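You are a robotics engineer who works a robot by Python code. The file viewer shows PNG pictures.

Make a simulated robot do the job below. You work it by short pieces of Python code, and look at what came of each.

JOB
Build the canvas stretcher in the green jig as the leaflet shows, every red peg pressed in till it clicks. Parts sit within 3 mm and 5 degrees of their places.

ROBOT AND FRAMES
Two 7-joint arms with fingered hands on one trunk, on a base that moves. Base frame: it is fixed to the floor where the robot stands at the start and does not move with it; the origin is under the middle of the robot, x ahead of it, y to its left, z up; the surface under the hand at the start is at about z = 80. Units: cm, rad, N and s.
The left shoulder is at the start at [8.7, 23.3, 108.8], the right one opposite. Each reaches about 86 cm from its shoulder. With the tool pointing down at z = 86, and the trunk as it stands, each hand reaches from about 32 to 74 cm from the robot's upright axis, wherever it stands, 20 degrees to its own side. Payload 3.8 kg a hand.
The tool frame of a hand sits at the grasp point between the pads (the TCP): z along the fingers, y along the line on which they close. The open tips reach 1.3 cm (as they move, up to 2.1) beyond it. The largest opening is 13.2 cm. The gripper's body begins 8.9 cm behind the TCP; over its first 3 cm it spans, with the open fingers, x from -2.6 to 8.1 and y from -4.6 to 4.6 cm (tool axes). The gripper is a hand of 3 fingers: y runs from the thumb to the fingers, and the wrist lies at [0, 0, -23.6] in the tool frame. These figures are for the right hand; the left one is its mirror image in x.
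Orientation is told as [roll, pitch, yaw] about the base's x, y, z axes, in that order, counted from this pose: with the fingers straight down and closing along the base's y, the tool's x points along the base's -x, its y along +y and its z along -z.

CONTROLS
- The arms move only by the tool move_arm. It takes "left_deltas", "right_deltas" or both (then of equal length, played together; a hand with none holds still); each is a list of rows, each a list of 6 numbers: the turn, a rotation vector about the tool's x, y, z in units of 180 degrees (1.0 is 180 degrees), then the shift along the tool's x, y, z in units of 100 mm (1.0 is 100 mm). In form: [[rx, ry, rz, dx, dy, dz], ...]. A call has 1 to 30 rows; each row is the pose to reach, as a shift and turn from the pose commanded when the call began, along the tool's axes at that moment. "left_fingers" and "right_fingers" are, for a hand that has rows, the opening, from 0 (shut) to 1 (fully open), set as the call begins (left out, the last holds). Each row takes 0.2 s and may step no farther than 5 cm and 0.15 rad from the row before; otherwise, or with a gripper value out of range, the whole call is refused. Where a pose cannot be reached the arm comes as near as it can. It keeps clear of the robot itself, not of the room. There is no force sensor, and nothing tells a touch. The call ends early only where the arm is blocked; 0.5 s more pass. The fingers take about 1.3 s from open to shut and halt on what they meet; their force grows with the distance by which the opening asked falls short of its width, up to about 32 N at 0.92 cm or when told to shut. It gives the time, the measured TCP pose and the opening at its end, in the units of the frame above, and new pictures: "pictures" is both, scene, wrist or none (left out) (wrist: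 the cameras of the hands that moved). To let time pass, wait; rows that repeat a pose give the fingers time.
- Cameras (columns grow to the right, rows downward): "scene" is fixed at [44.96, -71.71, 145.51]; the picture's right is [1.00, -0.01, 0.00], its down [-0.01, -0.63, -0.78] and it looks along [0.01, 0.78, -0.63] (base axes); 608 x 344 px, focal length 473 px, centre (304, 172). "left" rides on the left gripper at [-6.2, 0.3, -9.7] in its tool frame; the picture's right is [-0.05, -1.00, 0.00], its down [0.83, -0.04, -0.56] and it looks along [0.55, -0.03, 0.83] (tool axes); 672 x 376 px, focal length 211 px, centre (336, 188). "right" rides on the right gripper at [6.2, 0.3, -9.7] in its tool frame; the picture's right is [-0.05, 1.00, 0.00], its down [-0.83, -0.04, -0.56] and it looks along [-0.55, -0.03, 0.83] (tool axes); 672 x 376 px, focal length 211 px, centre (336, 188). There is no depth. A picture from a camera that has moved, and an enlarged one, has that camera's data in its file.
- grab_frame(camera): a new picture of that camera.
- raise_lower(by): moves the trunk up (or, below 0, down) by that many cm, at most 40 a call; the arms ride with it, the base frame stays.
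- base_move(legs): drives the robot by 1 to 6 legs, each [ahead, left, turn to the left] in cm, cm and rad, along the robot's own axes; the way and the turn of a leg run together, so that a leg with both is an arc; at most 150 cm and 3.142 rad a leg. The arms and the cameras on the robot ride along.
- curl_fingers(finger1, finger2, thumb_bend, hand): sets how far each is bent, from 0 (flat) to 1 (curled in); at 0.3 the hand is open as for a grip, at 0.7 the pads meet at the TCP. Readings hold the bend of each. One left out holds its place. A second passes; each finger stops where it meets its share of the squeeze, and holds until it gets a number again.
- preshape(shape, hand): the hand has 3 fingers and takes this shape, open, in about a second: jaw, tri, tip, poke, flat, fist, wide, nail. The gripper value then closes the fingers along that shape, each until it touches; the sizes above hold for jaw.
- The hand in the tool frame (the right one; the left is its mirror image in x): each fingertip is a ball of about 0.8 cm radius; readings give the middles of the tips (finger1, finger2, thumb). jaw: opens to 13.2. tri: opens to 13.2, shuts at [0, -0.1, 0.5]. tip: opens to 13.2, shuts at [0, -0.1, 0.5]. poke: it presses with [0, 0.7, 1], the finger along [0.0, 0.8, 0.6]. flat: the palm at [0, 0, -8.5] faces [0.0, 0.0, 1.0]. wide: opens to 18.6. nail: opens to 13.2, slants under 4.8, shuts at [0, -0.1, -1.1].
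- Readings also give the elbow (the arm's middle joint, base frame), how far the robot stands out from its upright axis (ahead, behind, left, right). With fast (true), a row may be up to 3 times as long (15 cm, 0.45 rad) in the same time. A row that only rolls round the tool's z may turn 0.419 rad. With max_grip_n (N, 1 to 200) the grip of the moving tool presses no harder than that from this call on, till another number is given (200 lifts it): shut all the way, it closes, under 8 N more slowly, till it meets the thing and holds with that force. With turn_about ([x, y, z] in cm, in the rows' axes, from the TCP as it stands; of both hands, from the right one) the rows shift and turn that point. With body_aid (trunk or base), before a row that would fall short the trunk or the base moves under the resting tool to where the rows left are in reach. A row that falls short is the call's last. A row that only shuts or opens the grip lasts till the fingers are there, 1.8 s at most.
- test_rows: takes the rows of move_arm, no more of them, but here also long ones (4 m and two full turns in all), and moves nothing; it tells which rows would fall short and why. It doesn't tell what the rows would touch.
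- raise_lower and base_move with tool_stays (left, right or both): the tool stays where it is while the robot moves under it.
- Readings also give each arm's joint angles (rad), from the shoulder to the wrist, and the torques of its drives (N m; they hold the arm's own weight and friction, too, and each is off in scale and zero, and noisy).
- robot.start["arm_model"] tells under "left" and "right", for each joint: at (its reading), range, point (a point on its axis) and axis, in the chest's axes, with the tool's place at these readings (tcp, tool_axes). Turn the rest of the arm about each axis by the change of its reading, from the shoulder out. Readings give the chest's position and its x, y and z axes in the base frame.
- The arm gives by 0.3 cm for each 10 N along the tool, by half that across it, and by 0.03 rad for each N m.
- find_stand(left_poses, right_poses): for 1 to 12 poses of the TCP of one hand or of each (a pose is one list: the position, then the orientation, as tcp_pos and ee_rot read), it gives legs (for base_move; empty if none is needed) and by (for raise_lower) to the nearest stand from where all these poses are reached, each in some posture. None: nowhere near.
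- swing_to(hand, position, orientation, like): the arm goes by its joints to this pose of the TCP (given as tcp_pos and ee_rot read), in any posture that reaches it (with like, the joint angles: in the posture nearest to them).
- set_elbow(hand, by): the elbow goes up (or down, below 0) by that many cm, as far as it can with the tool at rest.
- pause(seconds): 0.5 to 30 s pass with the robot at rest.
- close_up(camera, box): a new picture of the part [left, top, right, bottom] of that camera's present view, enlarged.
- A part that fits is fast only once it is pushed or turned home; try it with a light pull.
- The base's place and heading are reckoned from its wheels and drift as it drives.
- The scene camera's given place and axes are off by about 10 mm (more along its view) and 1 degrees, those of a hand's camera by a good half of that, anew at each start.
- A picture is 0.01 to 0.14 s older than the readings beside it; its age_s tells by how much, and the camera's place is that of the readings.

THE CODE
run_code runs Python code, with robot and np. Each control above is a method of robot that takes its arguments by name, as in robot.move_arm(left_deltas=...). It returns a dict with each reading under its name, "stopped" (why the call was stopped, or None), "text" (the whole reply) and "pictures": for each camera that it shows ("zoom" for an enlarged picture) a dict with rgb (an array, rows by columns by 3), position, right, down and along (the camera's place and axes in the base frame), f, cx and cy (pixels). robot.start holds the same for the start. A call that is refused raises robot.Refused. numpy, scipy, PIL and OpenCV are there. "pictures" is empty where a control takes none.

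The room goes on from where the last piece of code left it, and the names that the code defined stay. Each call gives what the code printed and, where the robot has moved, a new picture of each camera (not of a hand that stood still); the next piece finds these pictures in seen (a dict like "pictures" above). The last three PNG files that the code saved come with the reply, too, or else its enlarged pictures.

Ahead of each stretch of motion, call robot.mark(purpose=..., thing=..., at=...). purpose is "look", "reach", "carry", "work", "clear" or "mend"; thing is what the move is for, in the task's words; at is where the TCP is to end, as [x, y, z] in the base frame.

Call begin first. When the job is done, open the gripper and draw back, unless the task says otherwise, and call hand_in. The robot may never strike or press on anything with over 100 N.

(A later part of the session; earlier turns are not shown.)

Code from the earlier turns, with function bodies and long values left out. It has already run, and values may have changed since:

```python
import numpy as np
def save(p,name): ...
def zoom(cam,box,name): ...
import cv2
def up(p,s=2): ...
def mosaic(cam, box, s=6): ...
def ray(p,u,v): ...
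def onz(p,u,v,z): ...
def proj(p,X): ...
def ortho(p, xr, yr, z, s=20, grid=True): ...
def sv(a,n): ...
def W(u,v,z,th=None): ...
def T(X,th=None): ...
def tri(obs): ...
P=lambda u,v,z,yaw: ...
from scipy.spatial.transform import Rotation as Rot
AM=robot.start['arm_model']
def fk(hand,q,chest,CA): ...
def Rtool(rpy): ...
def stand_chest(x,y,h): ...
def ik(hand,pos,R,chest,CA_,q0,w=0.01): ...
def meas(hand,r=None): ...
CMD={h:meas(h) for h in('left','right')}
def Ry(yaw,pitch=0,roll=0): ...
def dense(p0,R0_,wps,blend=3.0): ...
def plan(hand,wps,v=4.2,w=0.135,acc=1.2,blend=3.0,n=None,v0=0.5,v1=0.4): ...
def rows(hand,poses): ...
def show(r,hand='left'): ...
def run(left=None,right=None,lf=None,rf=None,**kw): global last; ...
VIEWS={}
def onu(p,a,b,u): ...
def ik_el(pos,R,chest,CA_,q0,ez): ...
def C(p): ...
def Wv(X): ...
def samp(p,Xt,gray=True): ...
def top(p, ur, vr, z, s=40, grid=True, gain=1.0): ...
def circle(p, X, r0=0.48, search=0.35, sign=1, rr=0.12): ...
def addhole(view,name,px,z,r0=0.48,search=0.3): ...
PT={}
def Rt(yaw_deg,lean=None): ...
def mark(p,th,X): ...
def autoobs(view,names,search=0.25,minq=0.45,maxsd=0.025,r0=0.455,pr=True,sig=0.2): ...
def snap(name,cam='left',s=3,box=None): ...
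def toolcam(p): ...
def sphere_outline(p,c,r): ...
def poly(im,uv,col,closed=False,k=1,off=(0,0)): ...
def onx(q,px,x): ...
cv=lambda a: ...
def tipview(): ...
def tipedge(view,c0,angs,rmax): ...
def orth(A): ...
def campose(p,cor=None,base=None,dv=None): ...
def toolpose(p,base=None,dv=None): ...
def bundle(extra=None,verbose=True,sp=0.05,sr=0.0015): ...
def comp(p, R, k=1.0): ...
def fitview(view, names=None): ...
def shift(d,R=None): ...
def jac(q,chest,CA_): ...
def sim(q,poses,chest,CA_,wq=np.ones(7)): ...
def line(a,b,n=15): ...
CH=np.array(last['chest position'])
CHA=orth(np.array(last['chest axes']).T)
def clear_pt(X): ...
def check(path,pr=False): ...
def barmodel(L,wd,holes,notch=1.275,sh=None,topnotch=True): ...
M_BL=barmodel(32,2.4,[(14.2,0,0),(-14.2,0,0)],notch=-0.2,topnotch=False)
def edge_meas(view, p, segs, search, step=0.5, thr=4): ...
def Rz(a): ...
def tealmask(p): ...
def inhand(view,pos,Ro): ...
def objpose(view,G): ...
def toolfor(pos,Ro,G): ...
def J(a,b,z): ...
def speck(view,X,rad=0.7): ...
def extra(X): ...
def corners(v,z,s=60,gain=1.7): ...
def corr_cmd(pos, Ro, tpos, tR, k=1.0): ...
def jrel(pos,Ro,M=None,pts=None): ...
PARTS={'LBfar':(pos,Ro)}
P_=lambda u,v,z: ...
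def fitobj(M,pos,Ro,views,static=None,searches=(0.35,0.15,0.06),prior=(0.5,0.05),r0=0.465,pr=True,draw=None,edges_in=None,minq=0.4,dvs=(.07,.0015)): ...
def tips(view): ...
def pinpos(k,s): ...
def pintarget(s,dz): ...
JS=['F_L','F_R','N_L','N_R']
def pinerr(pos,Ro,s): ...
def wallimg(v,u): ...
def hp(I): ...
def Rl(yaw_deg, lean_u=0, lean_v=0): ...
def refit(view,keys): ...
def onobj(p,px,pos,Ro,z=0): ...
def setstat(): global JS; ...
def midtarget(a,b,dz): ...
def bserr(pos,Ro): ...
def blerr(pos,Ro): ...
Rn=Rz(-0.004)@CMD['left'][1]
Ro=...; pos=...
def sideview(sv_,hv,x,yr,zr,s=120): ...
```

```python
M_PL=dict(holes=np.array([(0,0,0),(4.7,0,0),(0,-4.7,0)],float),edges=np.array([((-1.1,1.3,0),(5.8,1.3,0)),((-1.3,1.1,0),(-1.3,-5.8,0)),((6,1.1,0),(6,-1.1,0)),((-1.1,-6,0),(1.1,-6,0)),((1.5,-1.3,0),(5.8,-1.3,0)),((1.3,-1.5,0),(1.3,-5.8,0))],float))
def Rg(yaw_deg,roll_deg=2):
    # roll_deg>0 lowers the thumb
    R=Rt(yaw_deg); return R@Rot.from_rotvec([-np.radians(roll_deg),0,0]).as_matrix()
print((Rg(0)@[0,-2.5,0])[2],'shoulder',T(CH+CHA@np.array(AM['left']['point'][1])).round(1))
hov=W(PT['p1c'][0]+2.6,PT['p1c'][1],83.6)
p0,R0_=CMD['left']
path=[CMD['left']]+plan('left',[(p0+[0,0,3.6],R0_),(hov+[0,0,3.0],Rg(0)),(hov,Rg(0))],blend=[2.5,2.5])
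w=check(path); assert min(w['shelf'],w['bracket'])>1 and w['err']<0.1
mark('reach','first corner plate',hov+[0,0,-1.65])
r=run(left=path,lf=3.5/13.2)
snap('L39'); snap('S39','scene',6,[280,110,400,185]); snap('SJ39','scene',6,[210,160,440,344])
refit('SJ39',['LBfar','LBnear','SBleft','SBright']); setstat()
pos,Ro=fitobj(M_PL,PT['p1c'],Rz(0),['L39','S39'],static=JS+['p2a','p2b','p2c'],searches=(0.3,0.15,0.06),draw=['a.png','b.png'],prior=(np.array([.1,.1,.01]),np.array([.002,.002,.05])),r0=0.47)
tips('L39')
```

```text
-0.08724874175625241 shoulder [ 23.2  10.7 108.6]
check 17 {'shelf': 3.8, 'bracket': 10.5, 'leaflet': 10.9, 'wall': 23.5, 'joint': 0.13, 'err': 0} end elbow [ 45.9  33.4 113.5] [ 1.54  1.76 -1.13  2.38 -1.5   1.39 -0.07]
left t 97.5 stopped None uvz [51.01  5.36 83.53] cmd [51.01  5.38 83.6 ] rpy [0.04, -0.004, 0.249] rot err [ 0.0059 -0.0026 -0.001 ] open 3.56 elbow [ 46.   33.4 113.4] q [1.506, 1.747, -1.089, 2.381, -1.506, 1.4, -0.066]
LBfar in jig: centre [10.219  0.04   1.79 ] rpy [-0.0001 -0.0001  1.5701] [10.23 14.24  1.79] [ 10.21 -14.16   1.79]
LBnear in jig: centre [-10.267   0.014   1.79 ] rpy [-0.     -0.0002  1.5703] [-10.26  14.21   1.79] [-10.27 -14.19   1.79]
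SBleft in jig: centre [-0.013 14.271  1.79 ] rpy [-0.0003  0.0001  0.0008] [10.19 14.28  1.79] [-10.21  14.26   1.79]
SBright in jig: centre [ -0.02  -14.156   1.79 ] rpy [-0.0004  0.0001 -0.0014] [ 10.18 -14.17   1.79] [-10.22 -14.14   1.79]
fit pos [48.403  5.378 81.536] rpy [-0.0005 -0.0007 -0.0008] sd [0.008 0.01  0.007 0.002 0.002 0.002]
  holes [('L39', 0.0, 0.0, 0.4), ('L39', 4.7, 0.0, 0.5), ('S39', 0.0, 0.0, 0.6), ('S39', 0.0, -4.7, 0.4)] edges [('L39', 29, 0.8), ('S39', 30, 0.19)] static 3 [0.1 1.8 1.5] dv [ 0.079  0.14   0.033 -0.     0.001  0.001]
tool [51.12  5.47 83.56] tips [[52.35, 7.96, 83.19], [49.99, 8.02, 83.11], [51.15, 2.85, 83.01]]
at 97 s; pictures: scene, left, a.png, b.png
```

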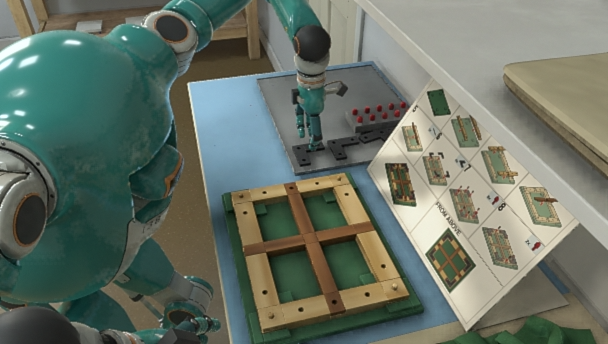

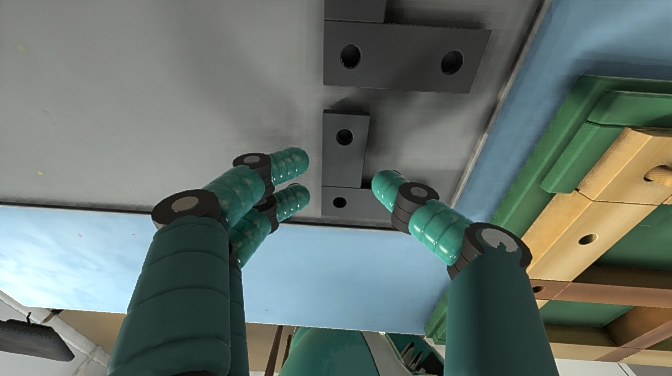

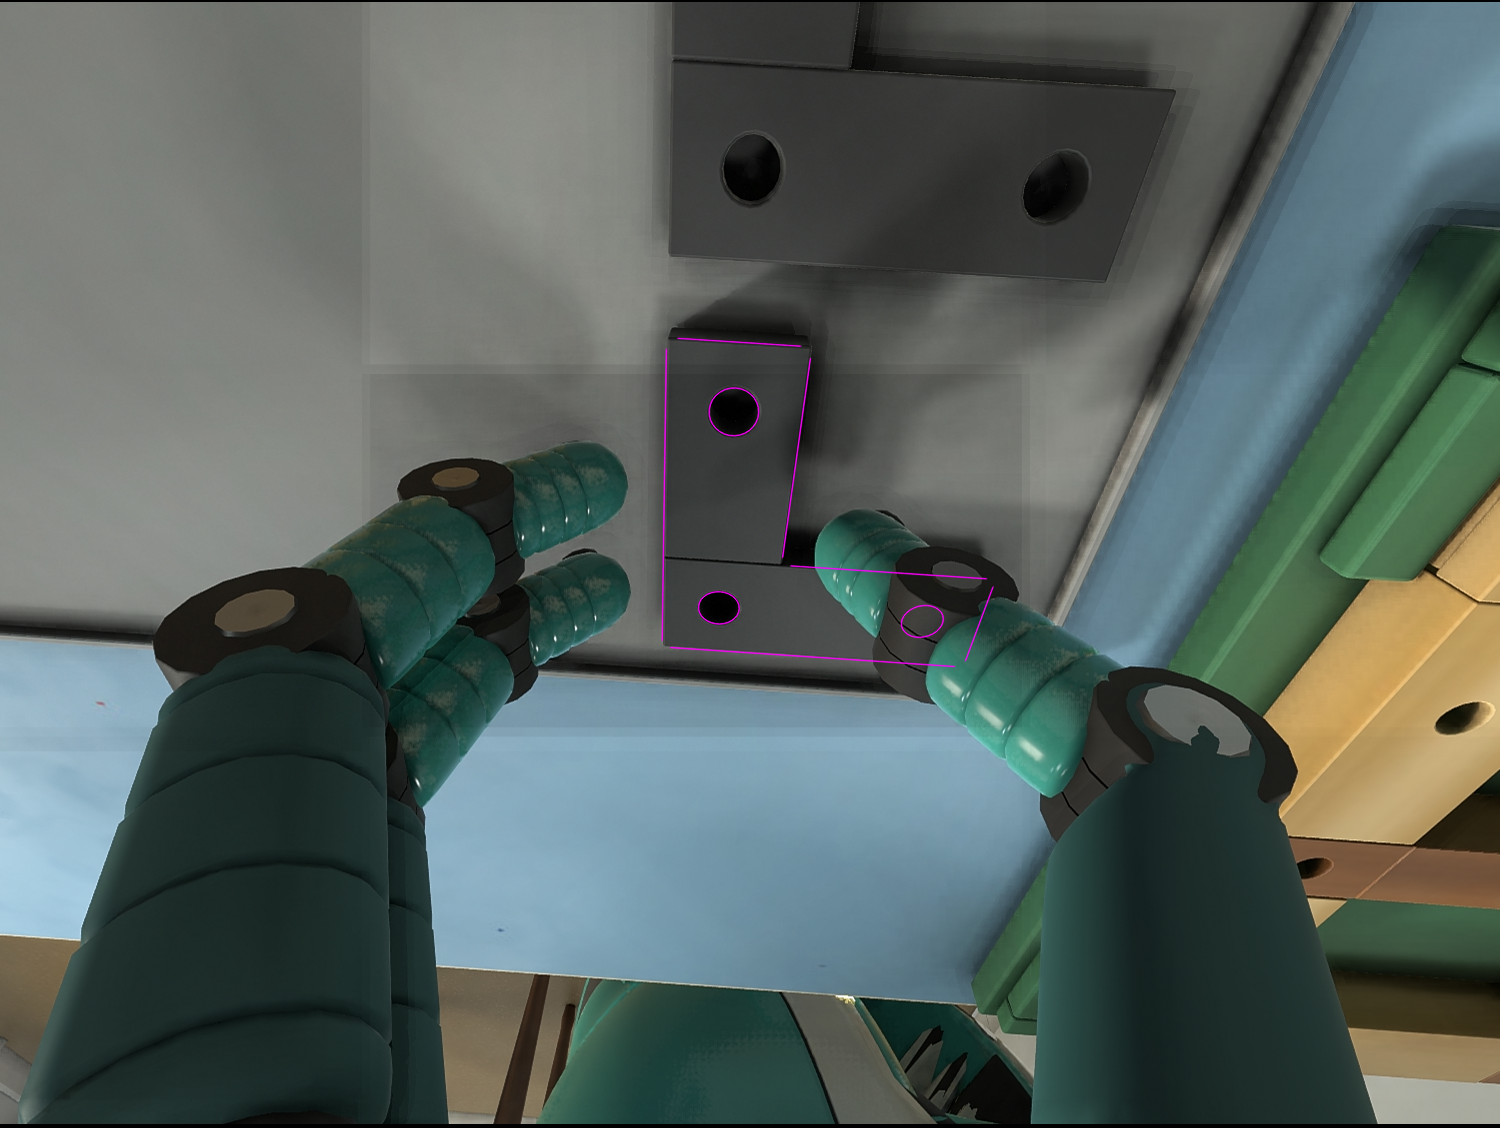

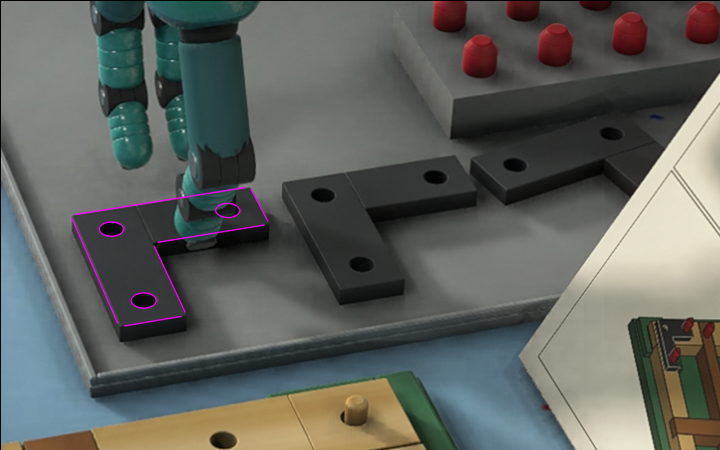

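```python
M_PL['edges'][:,:,:2]=np.where(np.isin(abs(M_PL['edges'][:,:,:2]),[1.3,6.0]),M_PL['edges'][:,:,:2]-0.015*np.sign(M_PL['edges'][:,:,:2]),M_PL['edges'][:,:,:2])
r=run(left=plan('left',[shift((-0.15,-0.06,-1.66))],acc=0.4,v=0.8)); print(r['left_fingertips'])
r=run(left=[CMD['left']],lf=0,max_grip_n=12); print(r['left_fingertips'])
snap('L40'); snap('S40','scene',6,[280,110,400,185])
pos,Ro=fitobj(M_PL,pos,Ro,['L40','S40'],static=JS,searches=(0.3,0.15,0.06),draw=[None,'b.png'],r0=0.47); tips('L40')
G=inhand('L40',pos,Ro); print(G[0].round(3),Rot.from_matrix(G[1]).as_euler('xyz').round(4))
```

```text
left t 98.6 stopped None uvz [50.82  5.15 82.07] cmd [50.86  5.32 81.94] rpy [0.034, -0.004, 0.251] rot err [ 0.0001 -0.0041  0.001 ] open 3.56 elbow [ 46.5  33.  112.4] q [1.471, 1.73, -1.103, 2.382, -1.553, 1.368, -0.052]
[[-1.23, 2.47, 0.48], [1.13, 2.53, 0.55], [0.02, -2.47, 0.21]]
left t 100.2 stopped None uvz [50.81  5.19 82.09] cmd [50.86  5.32 81.94] rpy [0.034, -0.004, 0.251] rot err [ 0.0001 -0.0041  0.001 ] open 2.28 elbow [ 46.5  33.  112.4] q [1.471, 1.731, -1.103, 2.384, -1.553, 1.368, -0.052]
[[-1.17, 1.72, 0.55], [1.26, 1.82, 0.55], [-0.03, -2.13, 0.4]]
fit pos [48.365  5.253 81.552] rpy [-0.0015 -0.0091 -0.0496] sd [0.012 0.028 0.021 0.004 0.006 0.002]
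  holes [('L40', 0.0, 0.0, 0.3), ('L40', 4.7, 0.0, 0.1), ('S40', 0.0, 0.0, 0.6), ('S40', 0.0, -4.7, 0.5)] edges [('L40', 20, 0.35), ('S40', 35, 0.27)] static 1 [0.5] dv [ 0.123  0.176 -0.006  0.001  0.001  0.001]
tool [50.98  5.33 82.08] tips [[52.15, 7.07, 81.6], [49.71, 7.17, 81.59], [51.01, 3.22, 81.61]]
[ 2.614 -0.09   0.52 ] [ 3.1048  0.0072 -3.0904]
at 100 s; pictures: scene, left, b.png
```

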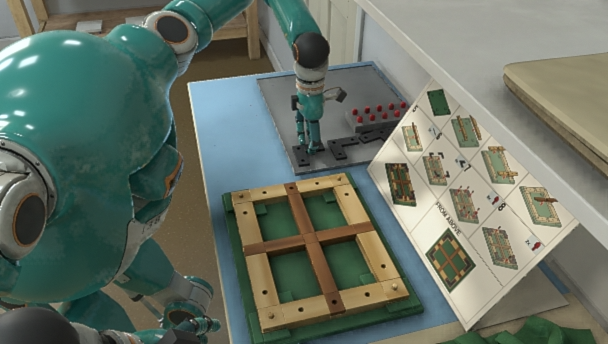

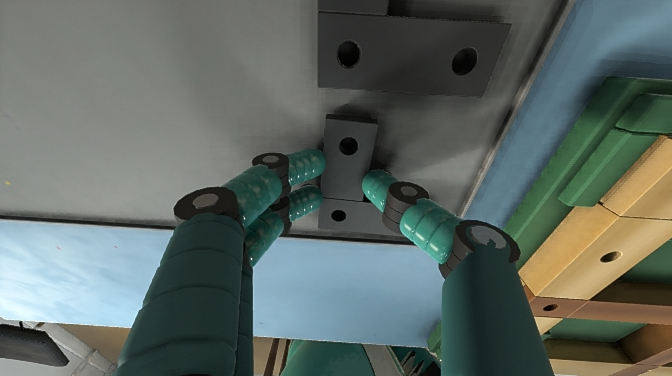

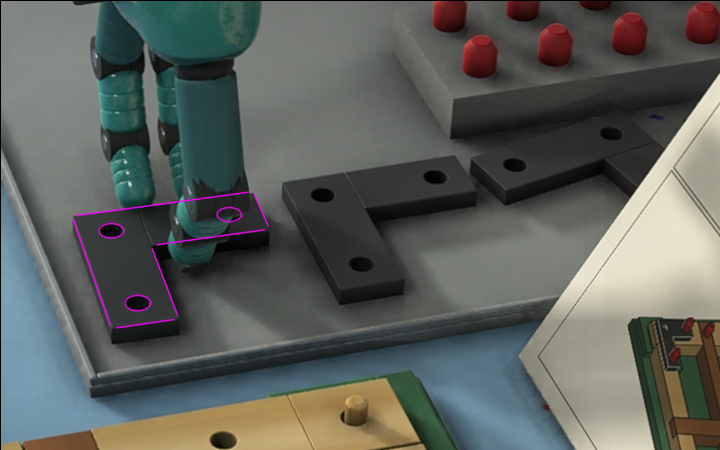

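```python
mark('carry','first corner plate',J(-10.2,-11.6,3.5))
r=run(left=[shift((0,0,0.4)),shift((0,0,1.2))]); print(r['left_fingertips'])
snap('L41'); snap('S41','scene',6,[280,110,400,185])
pos,Ro=fitobj(M_PL,*objpose('L41',G),['L41','S41'],static=JS,searches=(0.5,0.3,0.15,0.06),draw=[None,'b.png'],r0=0.47,prior=(0.5,0.1)); tips('L41')
G=inhand('L41',pos,Ro); print(G[0].round(3),Rot.from_matrix(G[1]).as_euler('xyz').round(4))
```

```text
left t 101.1 stopped None uvz [50.79  5.34 82.96] cmd [50.86  5.32 83.14] rpy [0.04, -0.004, 0.25] rot err [ 0.0059 -0.0026  0.    ] open 1.77 elbow [ 46.2  33.2 112.7] q [1.489, 1.74, -1.087, 2.388, -1.524, 1.393, -0.054]
[[-1.24, 1.17, 0.34], [1.2, 1.5, 0.4], [0.05, -1.53, 0.23]]
fit pos [48.478  5.561 82.459] rpy [ 0.0989  0.1762 -0.0896] sd [0.021 0.052 0.028 0.013 0.009 0.006]
  holes [('L41', 4.7, 0.0, 0.7), ('S41', 4.7, 0.0, 0.4)] edges [('L41', 17, 0.24), ('S41', 18, 0.69)] static 1 [0.5] dv [ 0.067 -0.064  0.022 -0.     0.     0.002]
tool [50.84  5.26 82.98] tips [[52.08, 6.45, 82.69], [49.64, 6.78, 82.64], [50.79, 3.74, 82.69]]
[2.363 0.281 0.526] [-3.0835 -0.1763 -3.0433]
at 102 s; pictures: scene, left, b.png
```

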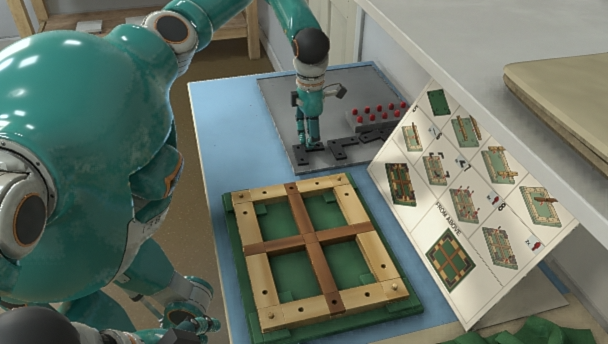

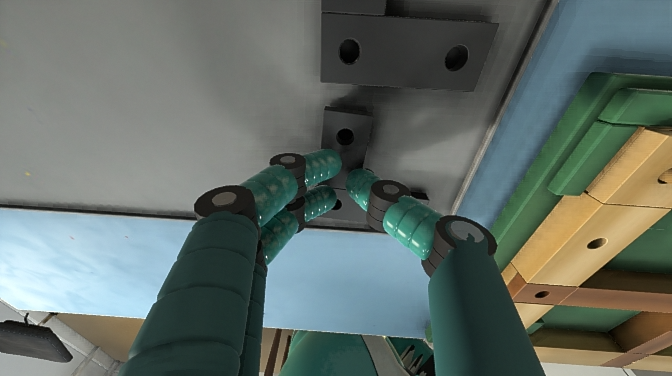

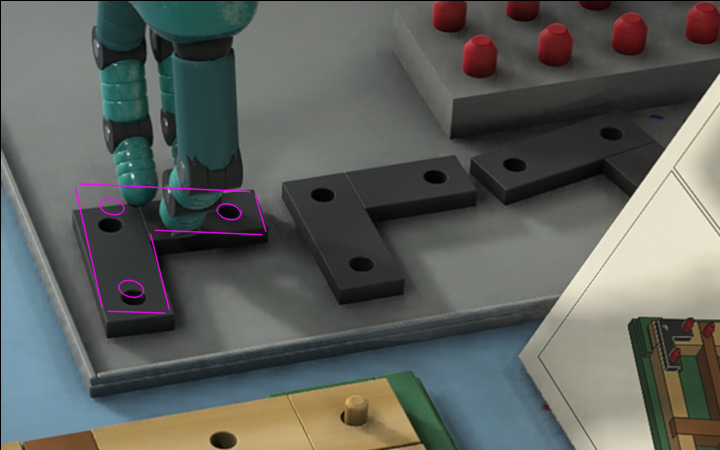

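```python
mark('mend','first corner plate',shift((0,0,1.6))[0])
r=run(left=[shift((0,0,0.8)),shift((0,0,1.6))],lf=0.3)
r=robot.preshape(shape='nail',hand='left'); last=r; print(r['left_fingertips'],r['left_opening'])
r=run(left=[(CMD['left'][0],CMD['left'][1]),(CMD['left'][0]+[0,0,-0.5],Rg(-3,0))],lf=3.6/13.2,max_grip_n=200); print(r['left_fingertips'],r['left_bend'])
snap('L42'); snap('S42','scene',6,[280,110,400,185])
pos,Ro=fitobj(M_PL,[48.35,5.35,81.535],Rz(-0.06),['L42','S42'],static=JS,searches=(0.5,0.3,0.15,0.06),draw=['a.png','b.png'],r0=0.47,prior=(np.array([.5,.5,.01]),np.array([.002,.002,.1]))); tips('L42')
```

```text
left t 102.5 stopped None uvz [50.92  5.33 84.6 ] cmd [50.86  5.32 84.74] rpy [0.04, -0.004, 0.25] rot err [ 0.0059 -0.0026  0.    ] open 3.9 elbow [ 46.3  33.3 113.6] q [1.515, 1.754, -1.059, 2.384, -1.477, 1.424, -0.065]
[[-1.16, 7.23, 0.56], [1.22, 7.33, 0.57], [0.0, -7.56, 0.44]] 13.1
left t 106.3 stopped None uvz [50.85  5.26 84.11] cmd [50.86  5.32 84.24] rpy [-0.001, -0.005, 0.195] rot err [-0.     -0.0051 -0.0026] open 3.38 elbow [ 45.   34.2 113.8] q [1.489, 1.787, -1.063, 2.391, -1.48, 1.356, -0.148]
[[-1.2, 2.49, -1.0], [1.25, 2.6, -1.05], [0.05, -2.72, -1.21]] [0.64, 0.64, 0.45]
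fit pos [48.426  5.623 81.535] rpy [-0.0007 -0.0003 -0.0725] sd [0.008 0.016 0.009 0.002 0.002 0.002]
  holes [('L42', 0.0, 0.0, 0.5), ('L42', 4.7, 0.0, 0.4), ('S42', 0.0, 0.0, 0.5), ('S42', 4.7, 0.0, 0.1), ('S42', 0.0, -4.7, 0.5)] edges [('L42', 39, 0.56), ('S42', 45, 0.15)] static 1 [0.3] dv [0.143 0.141 0.084 0.001 0.    0.001]
tool [51.03  5.36 84.19] tips [[52.36, 7.78, 85.2], [49.92, 8.03, 85.24], [50.82, 2.65, 85.4]]
at 106 s; pictures: scene, left, a.png, b.png
```

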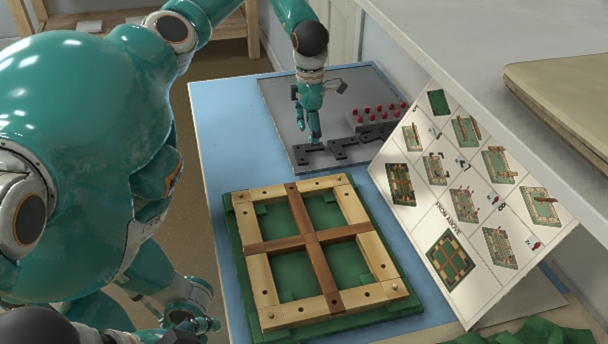

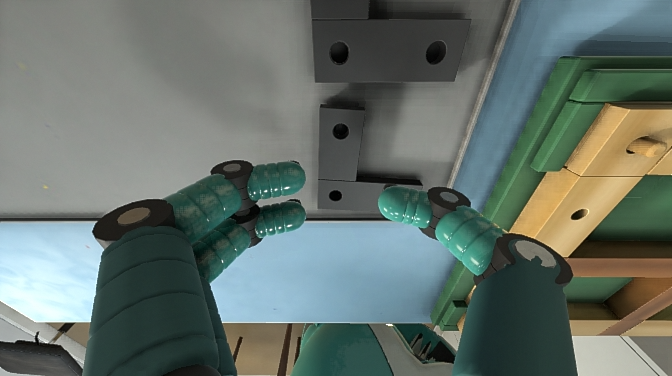

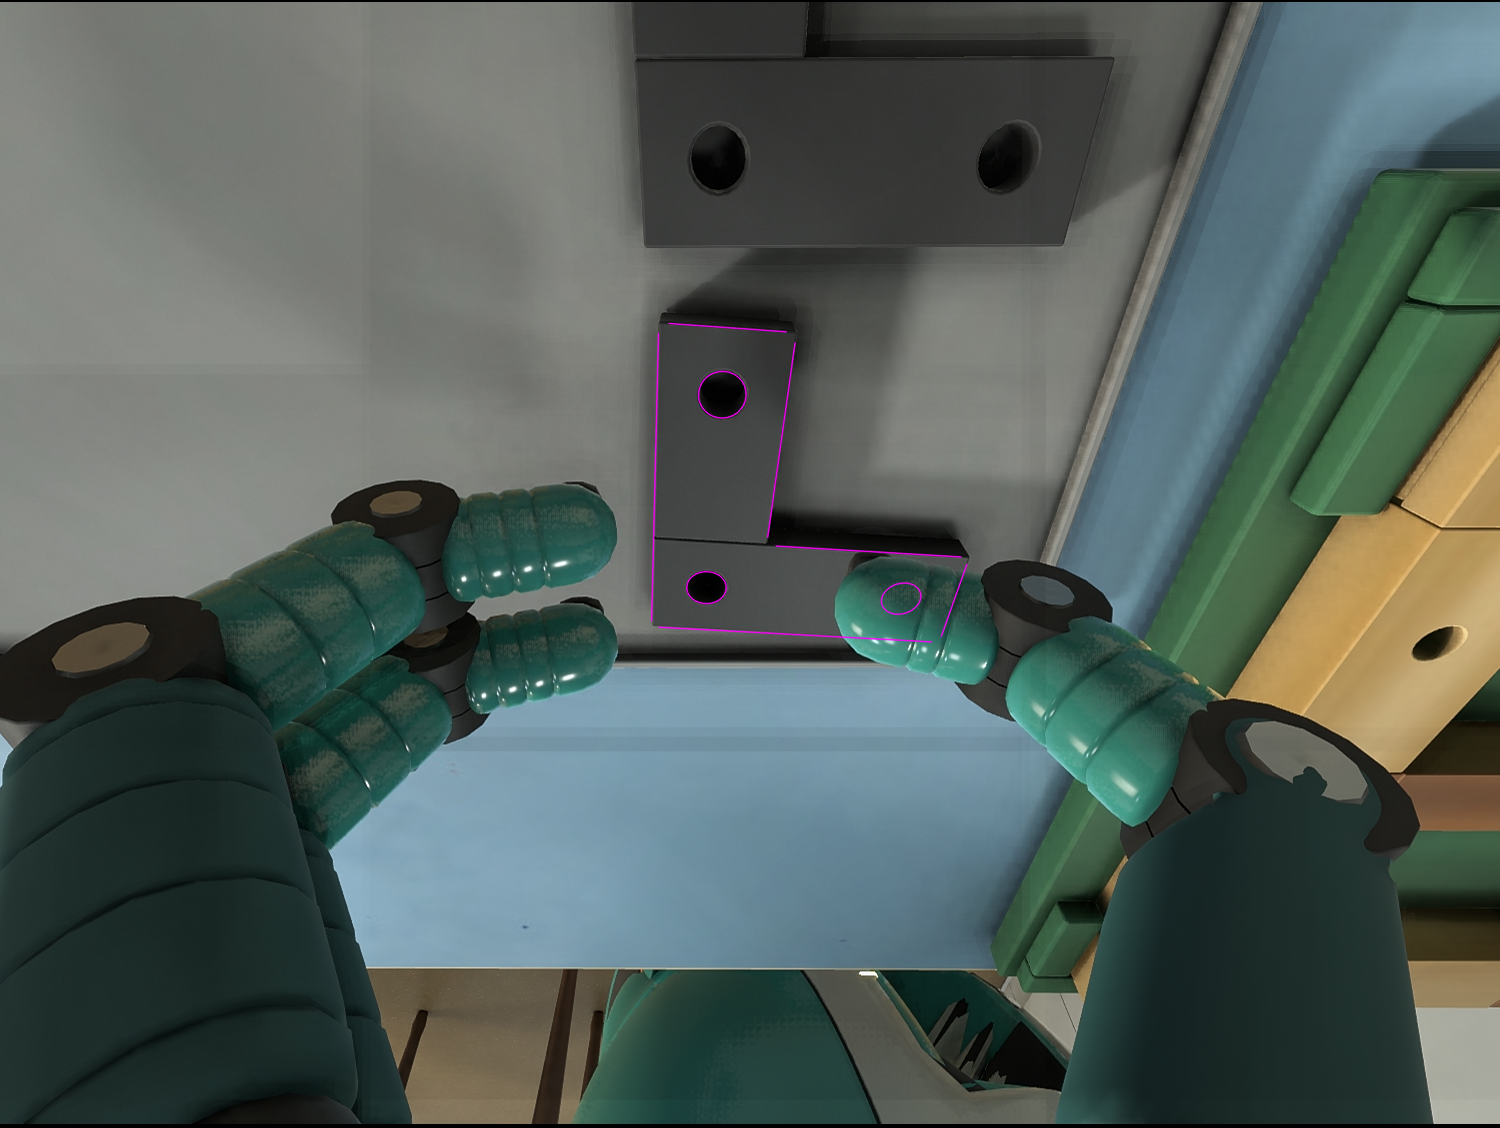

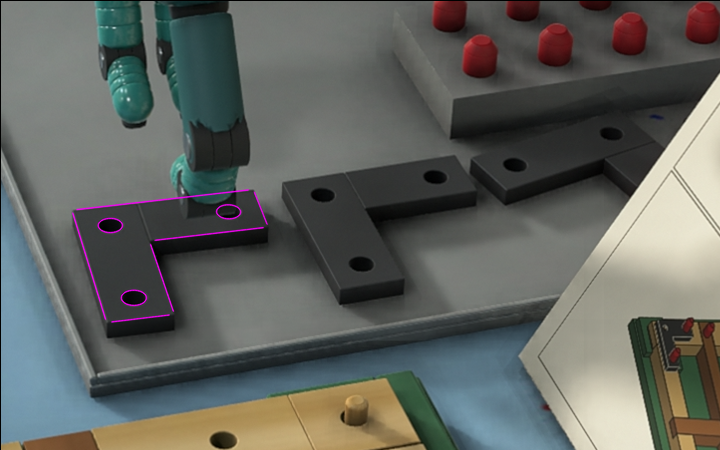

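```python
z1=mosaic('left',[240,140,460,260],6); z1.update(cam='left',tcp=VIEWS['L42']['tcp'],R=VIEWS['L42']['R'],ep=1,dv=VIEWS['L42']['dv'],tips=VIEWS['L42']['tips']); VIEWS['L42z']=z1
im=np.clip(z1['rgb']*1.5,0,255).astype(np.uint8); q=toolcam(z1)
for c in z1['tips']: poly(im,sphere_outline(q,c,0.78),(255,0,0))
sv(im,'a.png')
S=C('S42'); im=cv2.resize(np.clip(S['rgb'][40:250,80:280]*1.6,0,255).astype(np.uint8),None,fx=5,fy=5,interpolation=cv2.INTER_CUBIC)
t,R=toolpose(VIEWS['L42'])
for c in z1['tips']: poly(im,sphere_outline(S,t+R@c,0.78),(255,0,0),k=5,off=(80,40))
sv(im,'b.png')
snap('R42','right',6,[380,130,560,230]); save(VIEWS['R42'],'c.png')
```

```text
at 106 s; pictures: a.png, b.png, c.png
```

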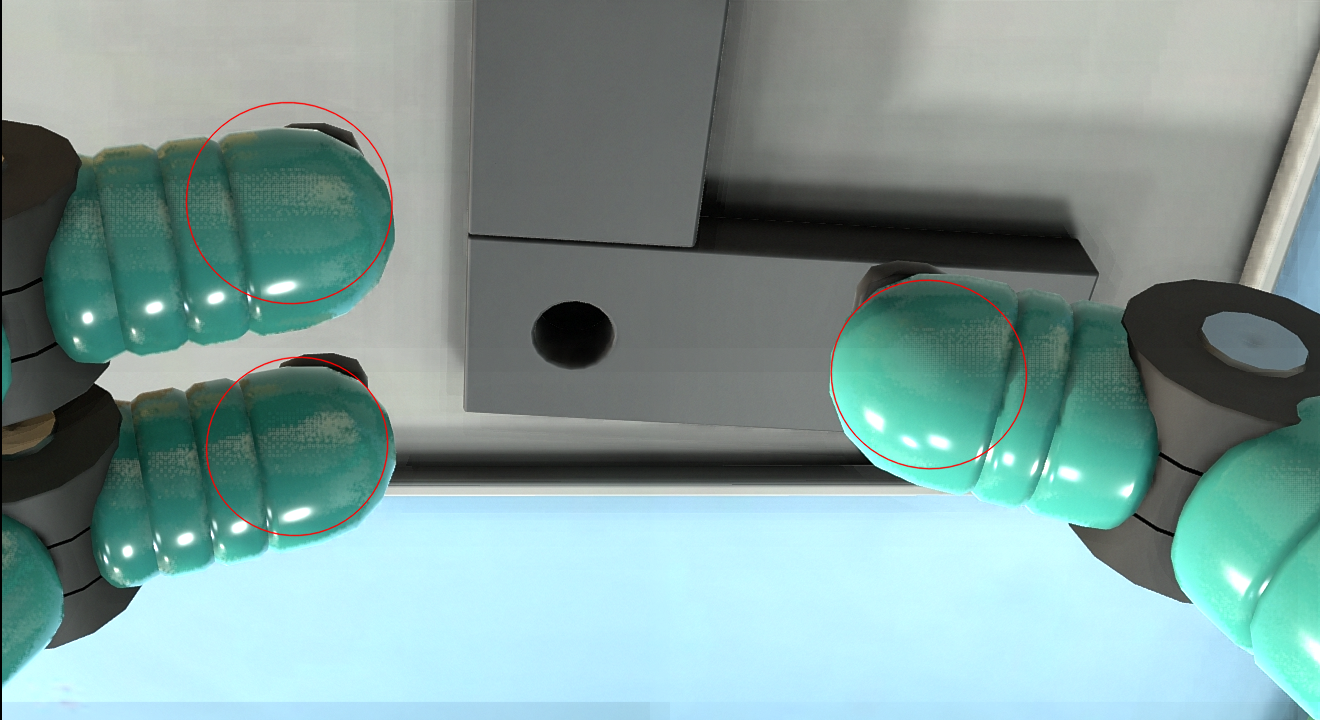

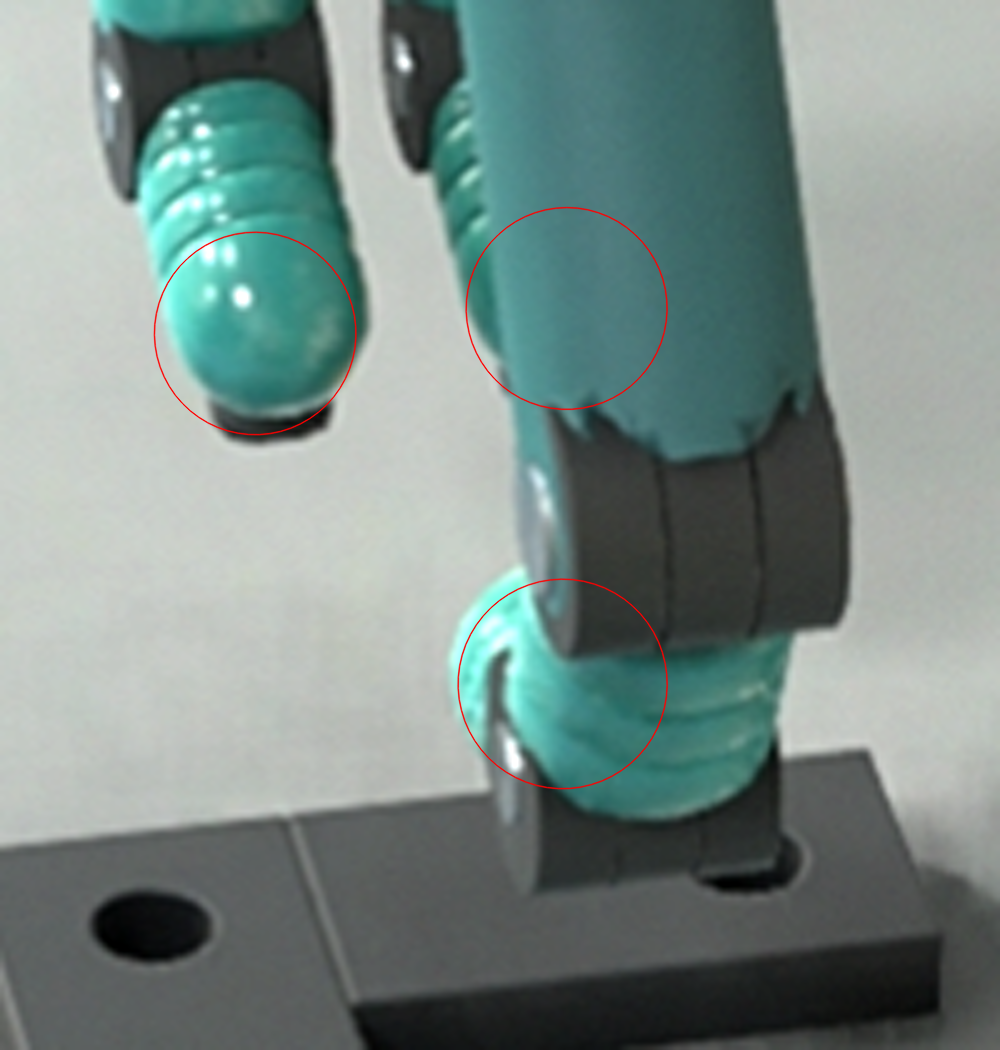

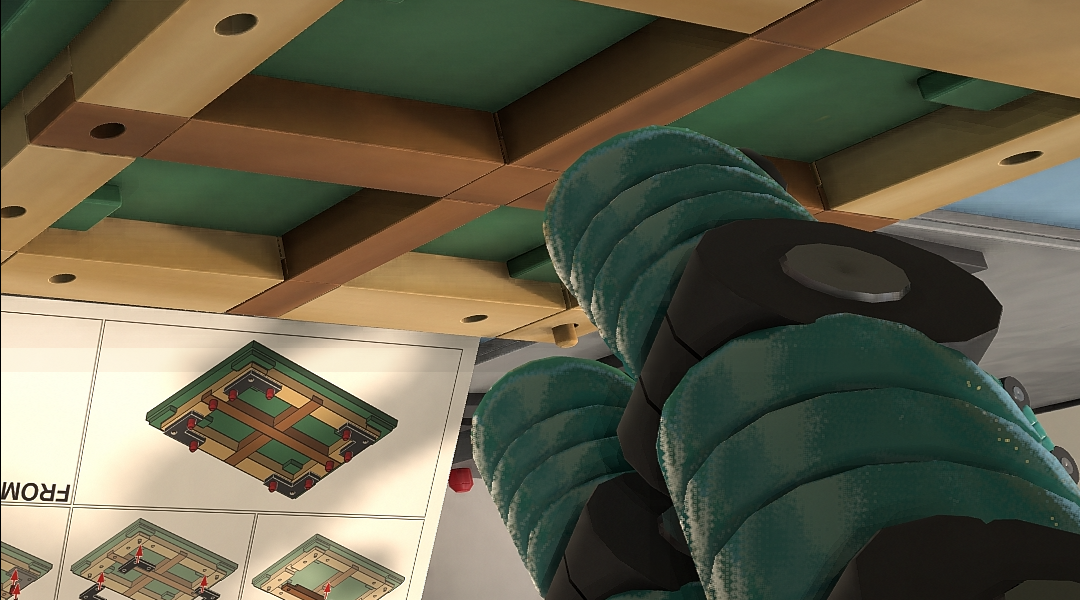

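```python
g=pos+Ro@[2.65,0.05,0]
mark('mend','first corner plate',W(g[0],g[1],80.3))
Rq=Rg(np.degrees(-0.0725),2)
off=T(toolpose(VIEWS['L42'])[0])-T(CMD['left'][0]); print(off)
r=run(left=plan('left',[(W(g[0]-off[0],g[1]-off[1],82.3),Rq),(W(g[0]-off[0],g[1]-off[1],80.3),Rq)],acc=0.4,v=1.0,blend=0.5)); print(r['left_fingertips'])
snap('L43'); fitobj(M_PL,pos,Ro,['L43'],static=JS+['p2a','p2c'],searches=(0.3,0.1),prior=(0.01,0.002),r0=0.47); tips('L43')
r=run(left=[CMD['left']],lf=0,max_grip_n=10); print(r['left_fingertips'])
snap('L44'); snap('S44','scene',6,[280,110,400,185])
pos,Ro=fitobj(M_PL,pos,Ro,['L44','S44'],static=JS+['p2a','p2c'],searches=(0.4,0.15,0.06),draw=['a.png','b.png'],r0=0.47,prior=(0.5,0.1)); tips('L44')
G=inhand('L44',pos,Ro); print(G[0].round(3),Rot.from_matrix(G[1]).as_euler('xyz').round(4))
```

```text
[ 0.16610938  0.04141944 -0.04581477]
left t 107.6 stopped None uvz [51.1   5.34 80.43] cmd [50.91  5.44 80.3 ] rpy [0.036, -0.002, 0.176] rot err [ 0.0014 -0.0018 -0.0015] open 3.42 elbow [ 46.6  32.9 112.2] q [1.487, 1.721, -1.183, 2.377, -1.604, 1.325, -0.12]
[[-1.2, 2.49, -1.0], [1.25, 2.6, -1.05], [-0.02, -2.75, -1.2]]
fit pos [48.417  5.617 81.539] rpy [-0.0005 -0.0015 -0.0715] sd [0.008 0.008 0.009 0.002 0.002 0.001]
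  holes [('L43', 0.0, 0.0, 0.3), ('L43', 4.7, 0.0, 0.6), ('L43', 0.0, -4.7, 0.2)] edges [('L43', 38, 0.36)] static 2 [1.9 4.4] dv [-0.018  0.101 -0.07  -0.     0.     0.002]
tool [51.11  5.45 80.36] tips [[52.48, 7.81, 81.45], [50.04, 8.09, 81.5], [50.92, 2.66, 81.46]]
left t 109.1 stopped None uvz [50.95  5.44 80.33] cmd [50.91  5.44 80.3 ] rpy [0.036, 0.0, 0.176] rot err [ 0.0011  0.0002 -0.0015] open 2.22 elbow [ 46.6  32.9 112.2] q [1.485, 1.721, -1.182, 2.379, -1.604, 1.325, -0.12]
[[-1.26, 1.75, -1.03], [1.2, 1.75, -1.11], [-0.01, -2.18, -1.29]]
fit pos [48.367  5.483 81.555] rpy [-0.0001 -0.0041 -0.0799] sd [0.009 0.01  0.012 0.003 0.004 0.002]
  holes [('L44', 0.0, 0.0, 0.2), ('L44', 4.7, 0.0, 0.2), ('S44', 0.0, 0.0, 0.6), ('S44', 0.0, -4.7, 0.9)] edges [('L44', 28, 0.23), ('S44', 33, 0.33)] static 2 [2.2 2.4] dv [ 0.086  0.064 -0.025 -0.     0.     0.003]
tool [51.05  5.48 80.3 ] tips [[52.43, 7.1, 81.4], [49.97, 7.27, 81.48], [50.9, 3.26, 81.52]]
[ 2.676 -0.147 -1.256] [ 3.1054  0.0047 -3.1328]
at 109 s; pictures: scene, left, a.png, b.png
```

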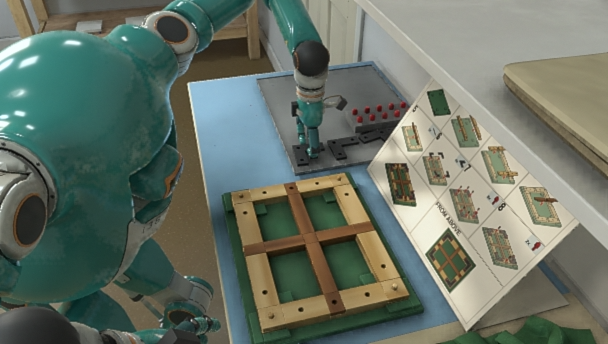

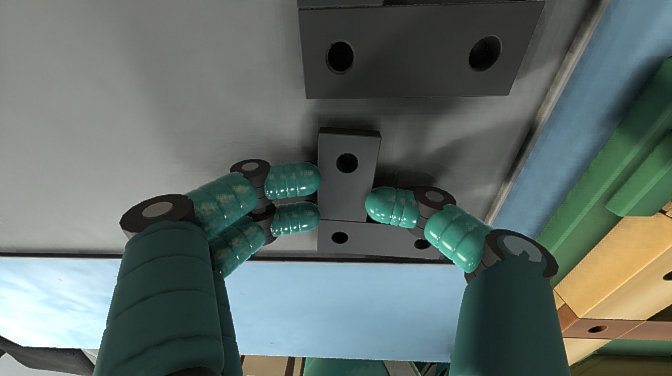

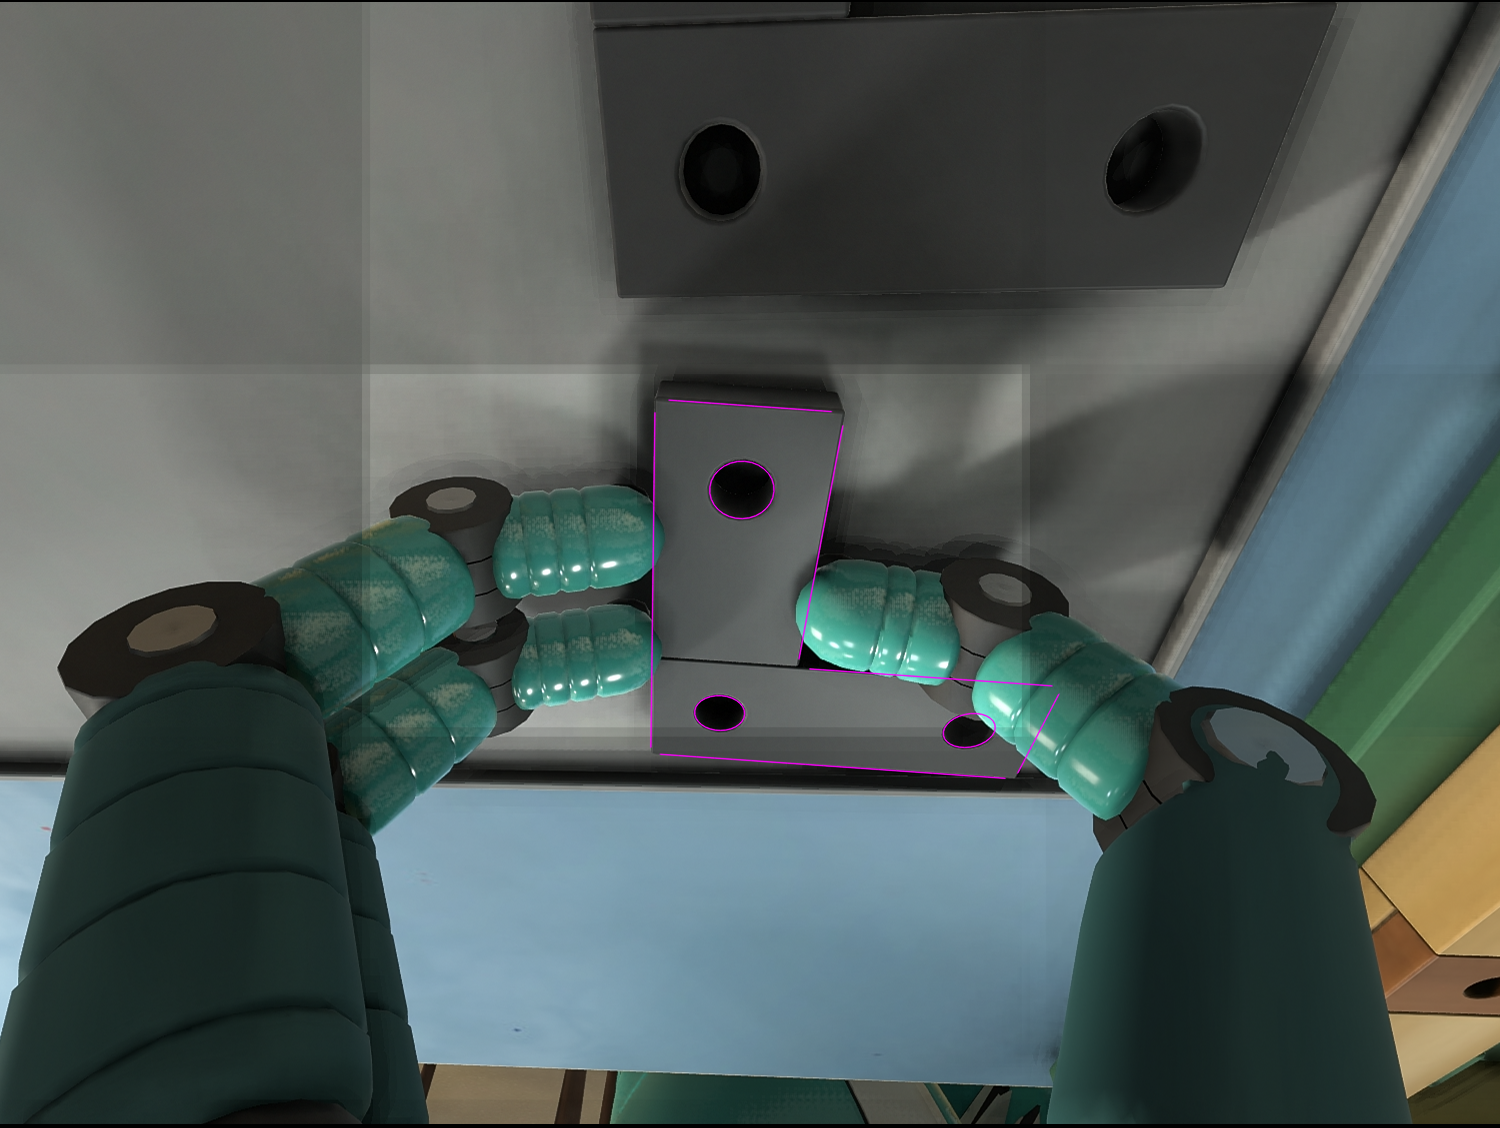

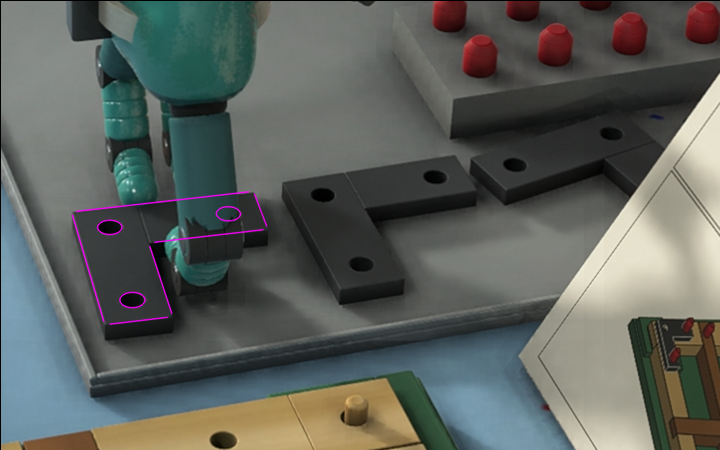

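```python
r=run(left=[shift((0,0,-0.15)),shift((0,0,-0.32))],lf=0,max_grip_n=3); print(r['left_fingertips'])
r=run(left=[CMD['left']],lf=0,max_grip_n=12); print(r['left_fingertips'])
snap('L45'); snap('S45','scene',6,[280,110,400,185])
pos,Ro=fitobj(M_PL,pos,Ro,['L45','S45'],static=JS+['p2a','p2c'],searches=(0.4,0.15,0.06),draw=['a.png',None],r0=0.47,prior=(0.5,0.1)); tips('L45')
G=inhand('L45',pos,Ro); print(G[0].round(3),Rot.from_matrix(G[1]).as_euler('xyz').round(4))
```

```text
left t 110.0 stopped None uvz [50.96  5.42 80.29] cmd [50.91  5.44 79.98] rpy [0.034, -0.004, 0.175] rot err [-0.0002 -0.0041 -0.0025] open 2.28 elbow [ 47.   32.8 111.8] q [1.482, 1.719, -1.182, 2.377, -1.607, 1.323, -0.119]
[[-1.26, 1.75, -1.03], [1.2, 1.87, -1.09], [0.04, -2.04, -1.29]]
left t 110.5 stopped None uvz [50.96  5.39 80.29] cmd [50.91  5.44 79.98] rpy [0.034, -0.004, 0.175] rot err [-0.0002 -0.0041 -0.0025] open 2.25 elbow [ 47.   32.8 111.8] q [1.482, 1.719, -1.182, 2.379, -1.607, 1.323, -0.119]
[[-1.26, 1.75, -1.03], [1.23, 1.89, -1.13], [0.04, -2.04, -1.29]]
fit pos [48.372  5.483 81.541] rpy [-0.0003 -0.006  -0.08  ] sd [0.009 0.011 0.013 0.003 0.004 0.002]
  holes [('L45', 0.0, 0.0, 0.1), ('L45', 4.7, 0.0, 0.3), ('S45', 0.0, 0.0, 0.5), ('S45', 0.0, -4.7, 0.7)] edges [('L45', 26, 0.31), ('S45', 33, 0.34)] static 2 [2.4 2.7] dv [ 0.082  0.082 -0.031  0.     0.     0.003]
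tool [51.06  5.45 80.26] tips [[52.43, 7.07, 81.35], [49.96, 7.38, 81.45], [50.86, 3.38, 81.48]]
[ 2.676 -0.114 -1.297] [ 3.1072  0.0025 -3.1332]
at 111 s; pictures: scene, a.png
```

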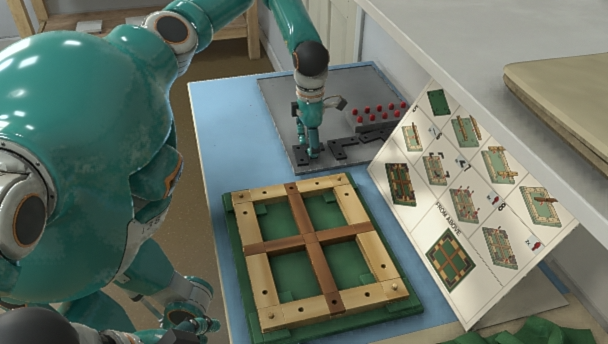

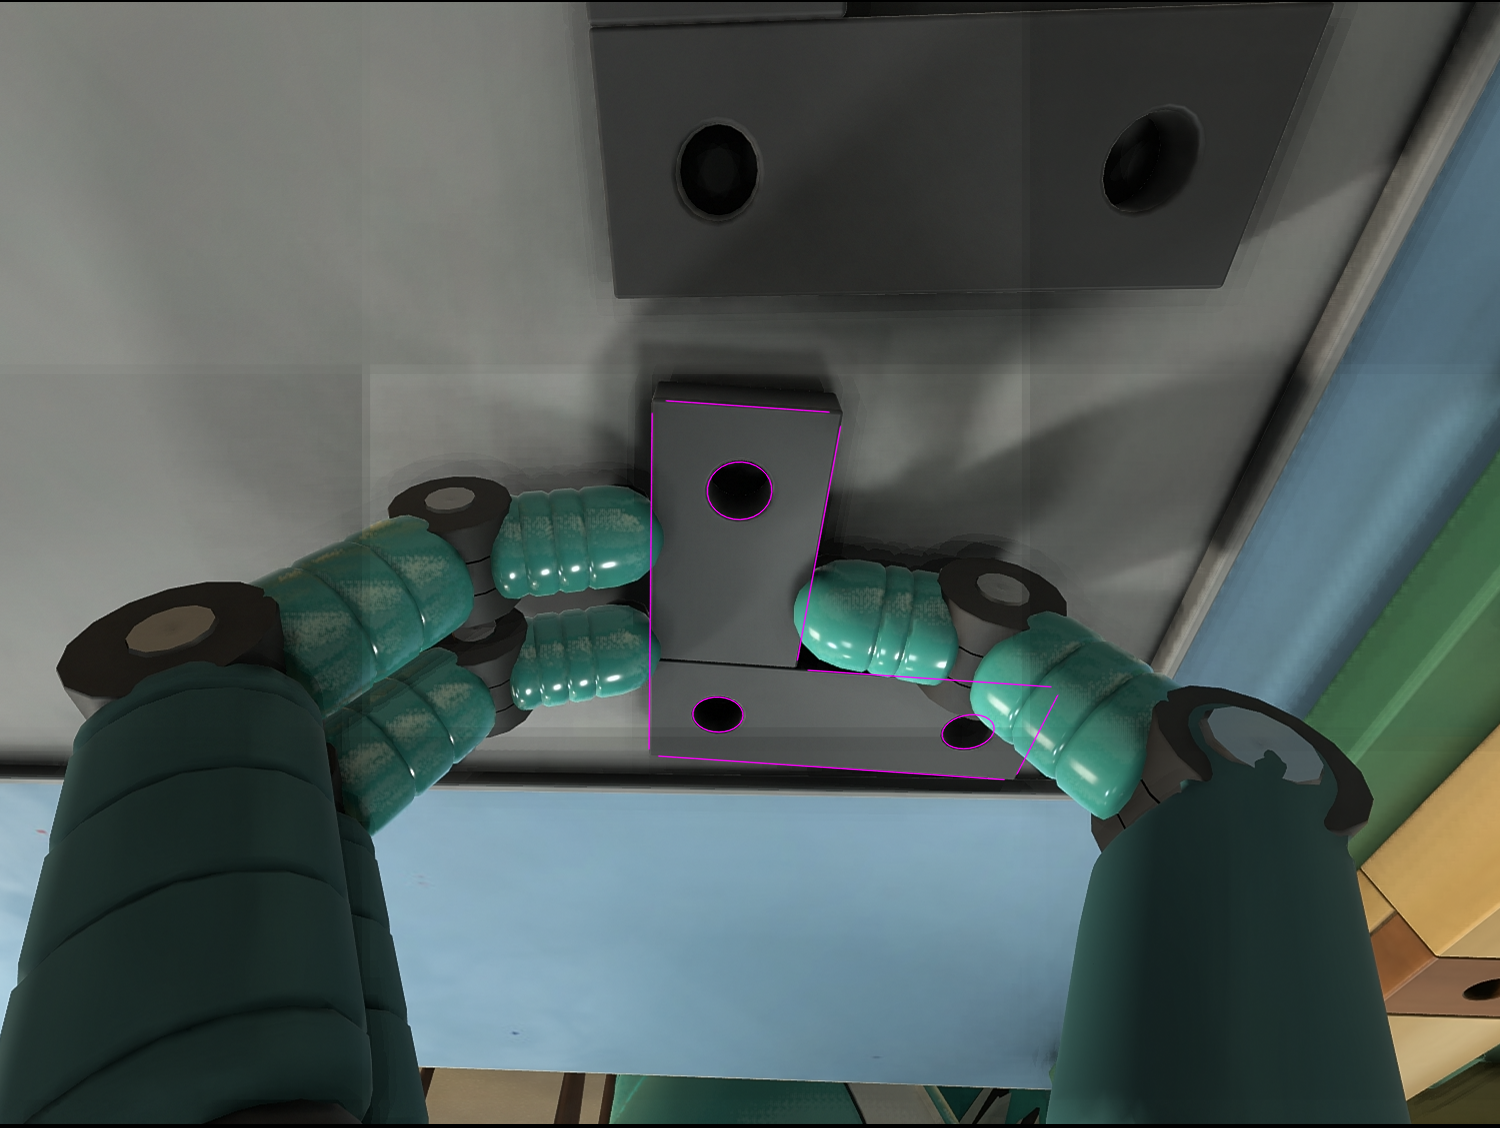

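```python
r=run(left=[shift((0,0,0.5)),shift((0,0,1.3))]); print(r['left_fingertips'])
snap('L46'); snap('S46','scene',6,[280,110,400,185])
pos,Ro=fitobj(M_PL,*objpose('L46',G),['L46','S46'],static=JS+['p2a','p2c'],searches=(0.5,0.3,0.15,0.06),draw=['a.png','b.png'],r0=0.47,prior=(0.5,0.1)); tips('L46')
G=inhand('L46',pos,Ro); print(G[0].round(3),Rot.from_matrix(G[1]).as_euler('xyz').round(4))
```

```text
left t 111.3 stopped None uvz [50.94  5.4  81.14] cmd [50.91  5.44 81.28] rpy [0.036, -0.002, 0.175] rot err [ 0.0014 -0.0018 -0.0025] open 2.05 elbow [ 46.5  33.4 112.3] q [1.497, 1.728, -1.164, 2.382, -1.578, 1.344, -0.124]
[[-1.13, 1.67, -1.14], [1.23, 1.89, -1.13], [0.06, -1.99, -1.18]]
fit pos [48.339  5.458 82.315] rpy [ 0.0673  0.0031 -0.0866] sd [0.009 0.011 0.013 0.003 0.004 0.002]
  holes [('L46', 4.7, 0.0, 0.4), ('S46', 0.0, 0.0, 0.2), ('S46', 0.0, -4.7, 0.7)] edges [('L46', 27, 0.17), ('S46', 35, 0.56)] static 3 [0.1 2.3 2.4] dv [0.073 0.083 0.018 0.    0.    0.003]
tool [51.03  5.46 81.16] tips [[52.27, 7.0, 82.36], [49.93, 7.39, 82.35], [50.82, 3.44, 82.26]]
[ 2.681 -0.152 -1.169] [-3.1105 -0.0044 -3.1273]
at 111 s; pictures: scene, left, a.png, b.png
```

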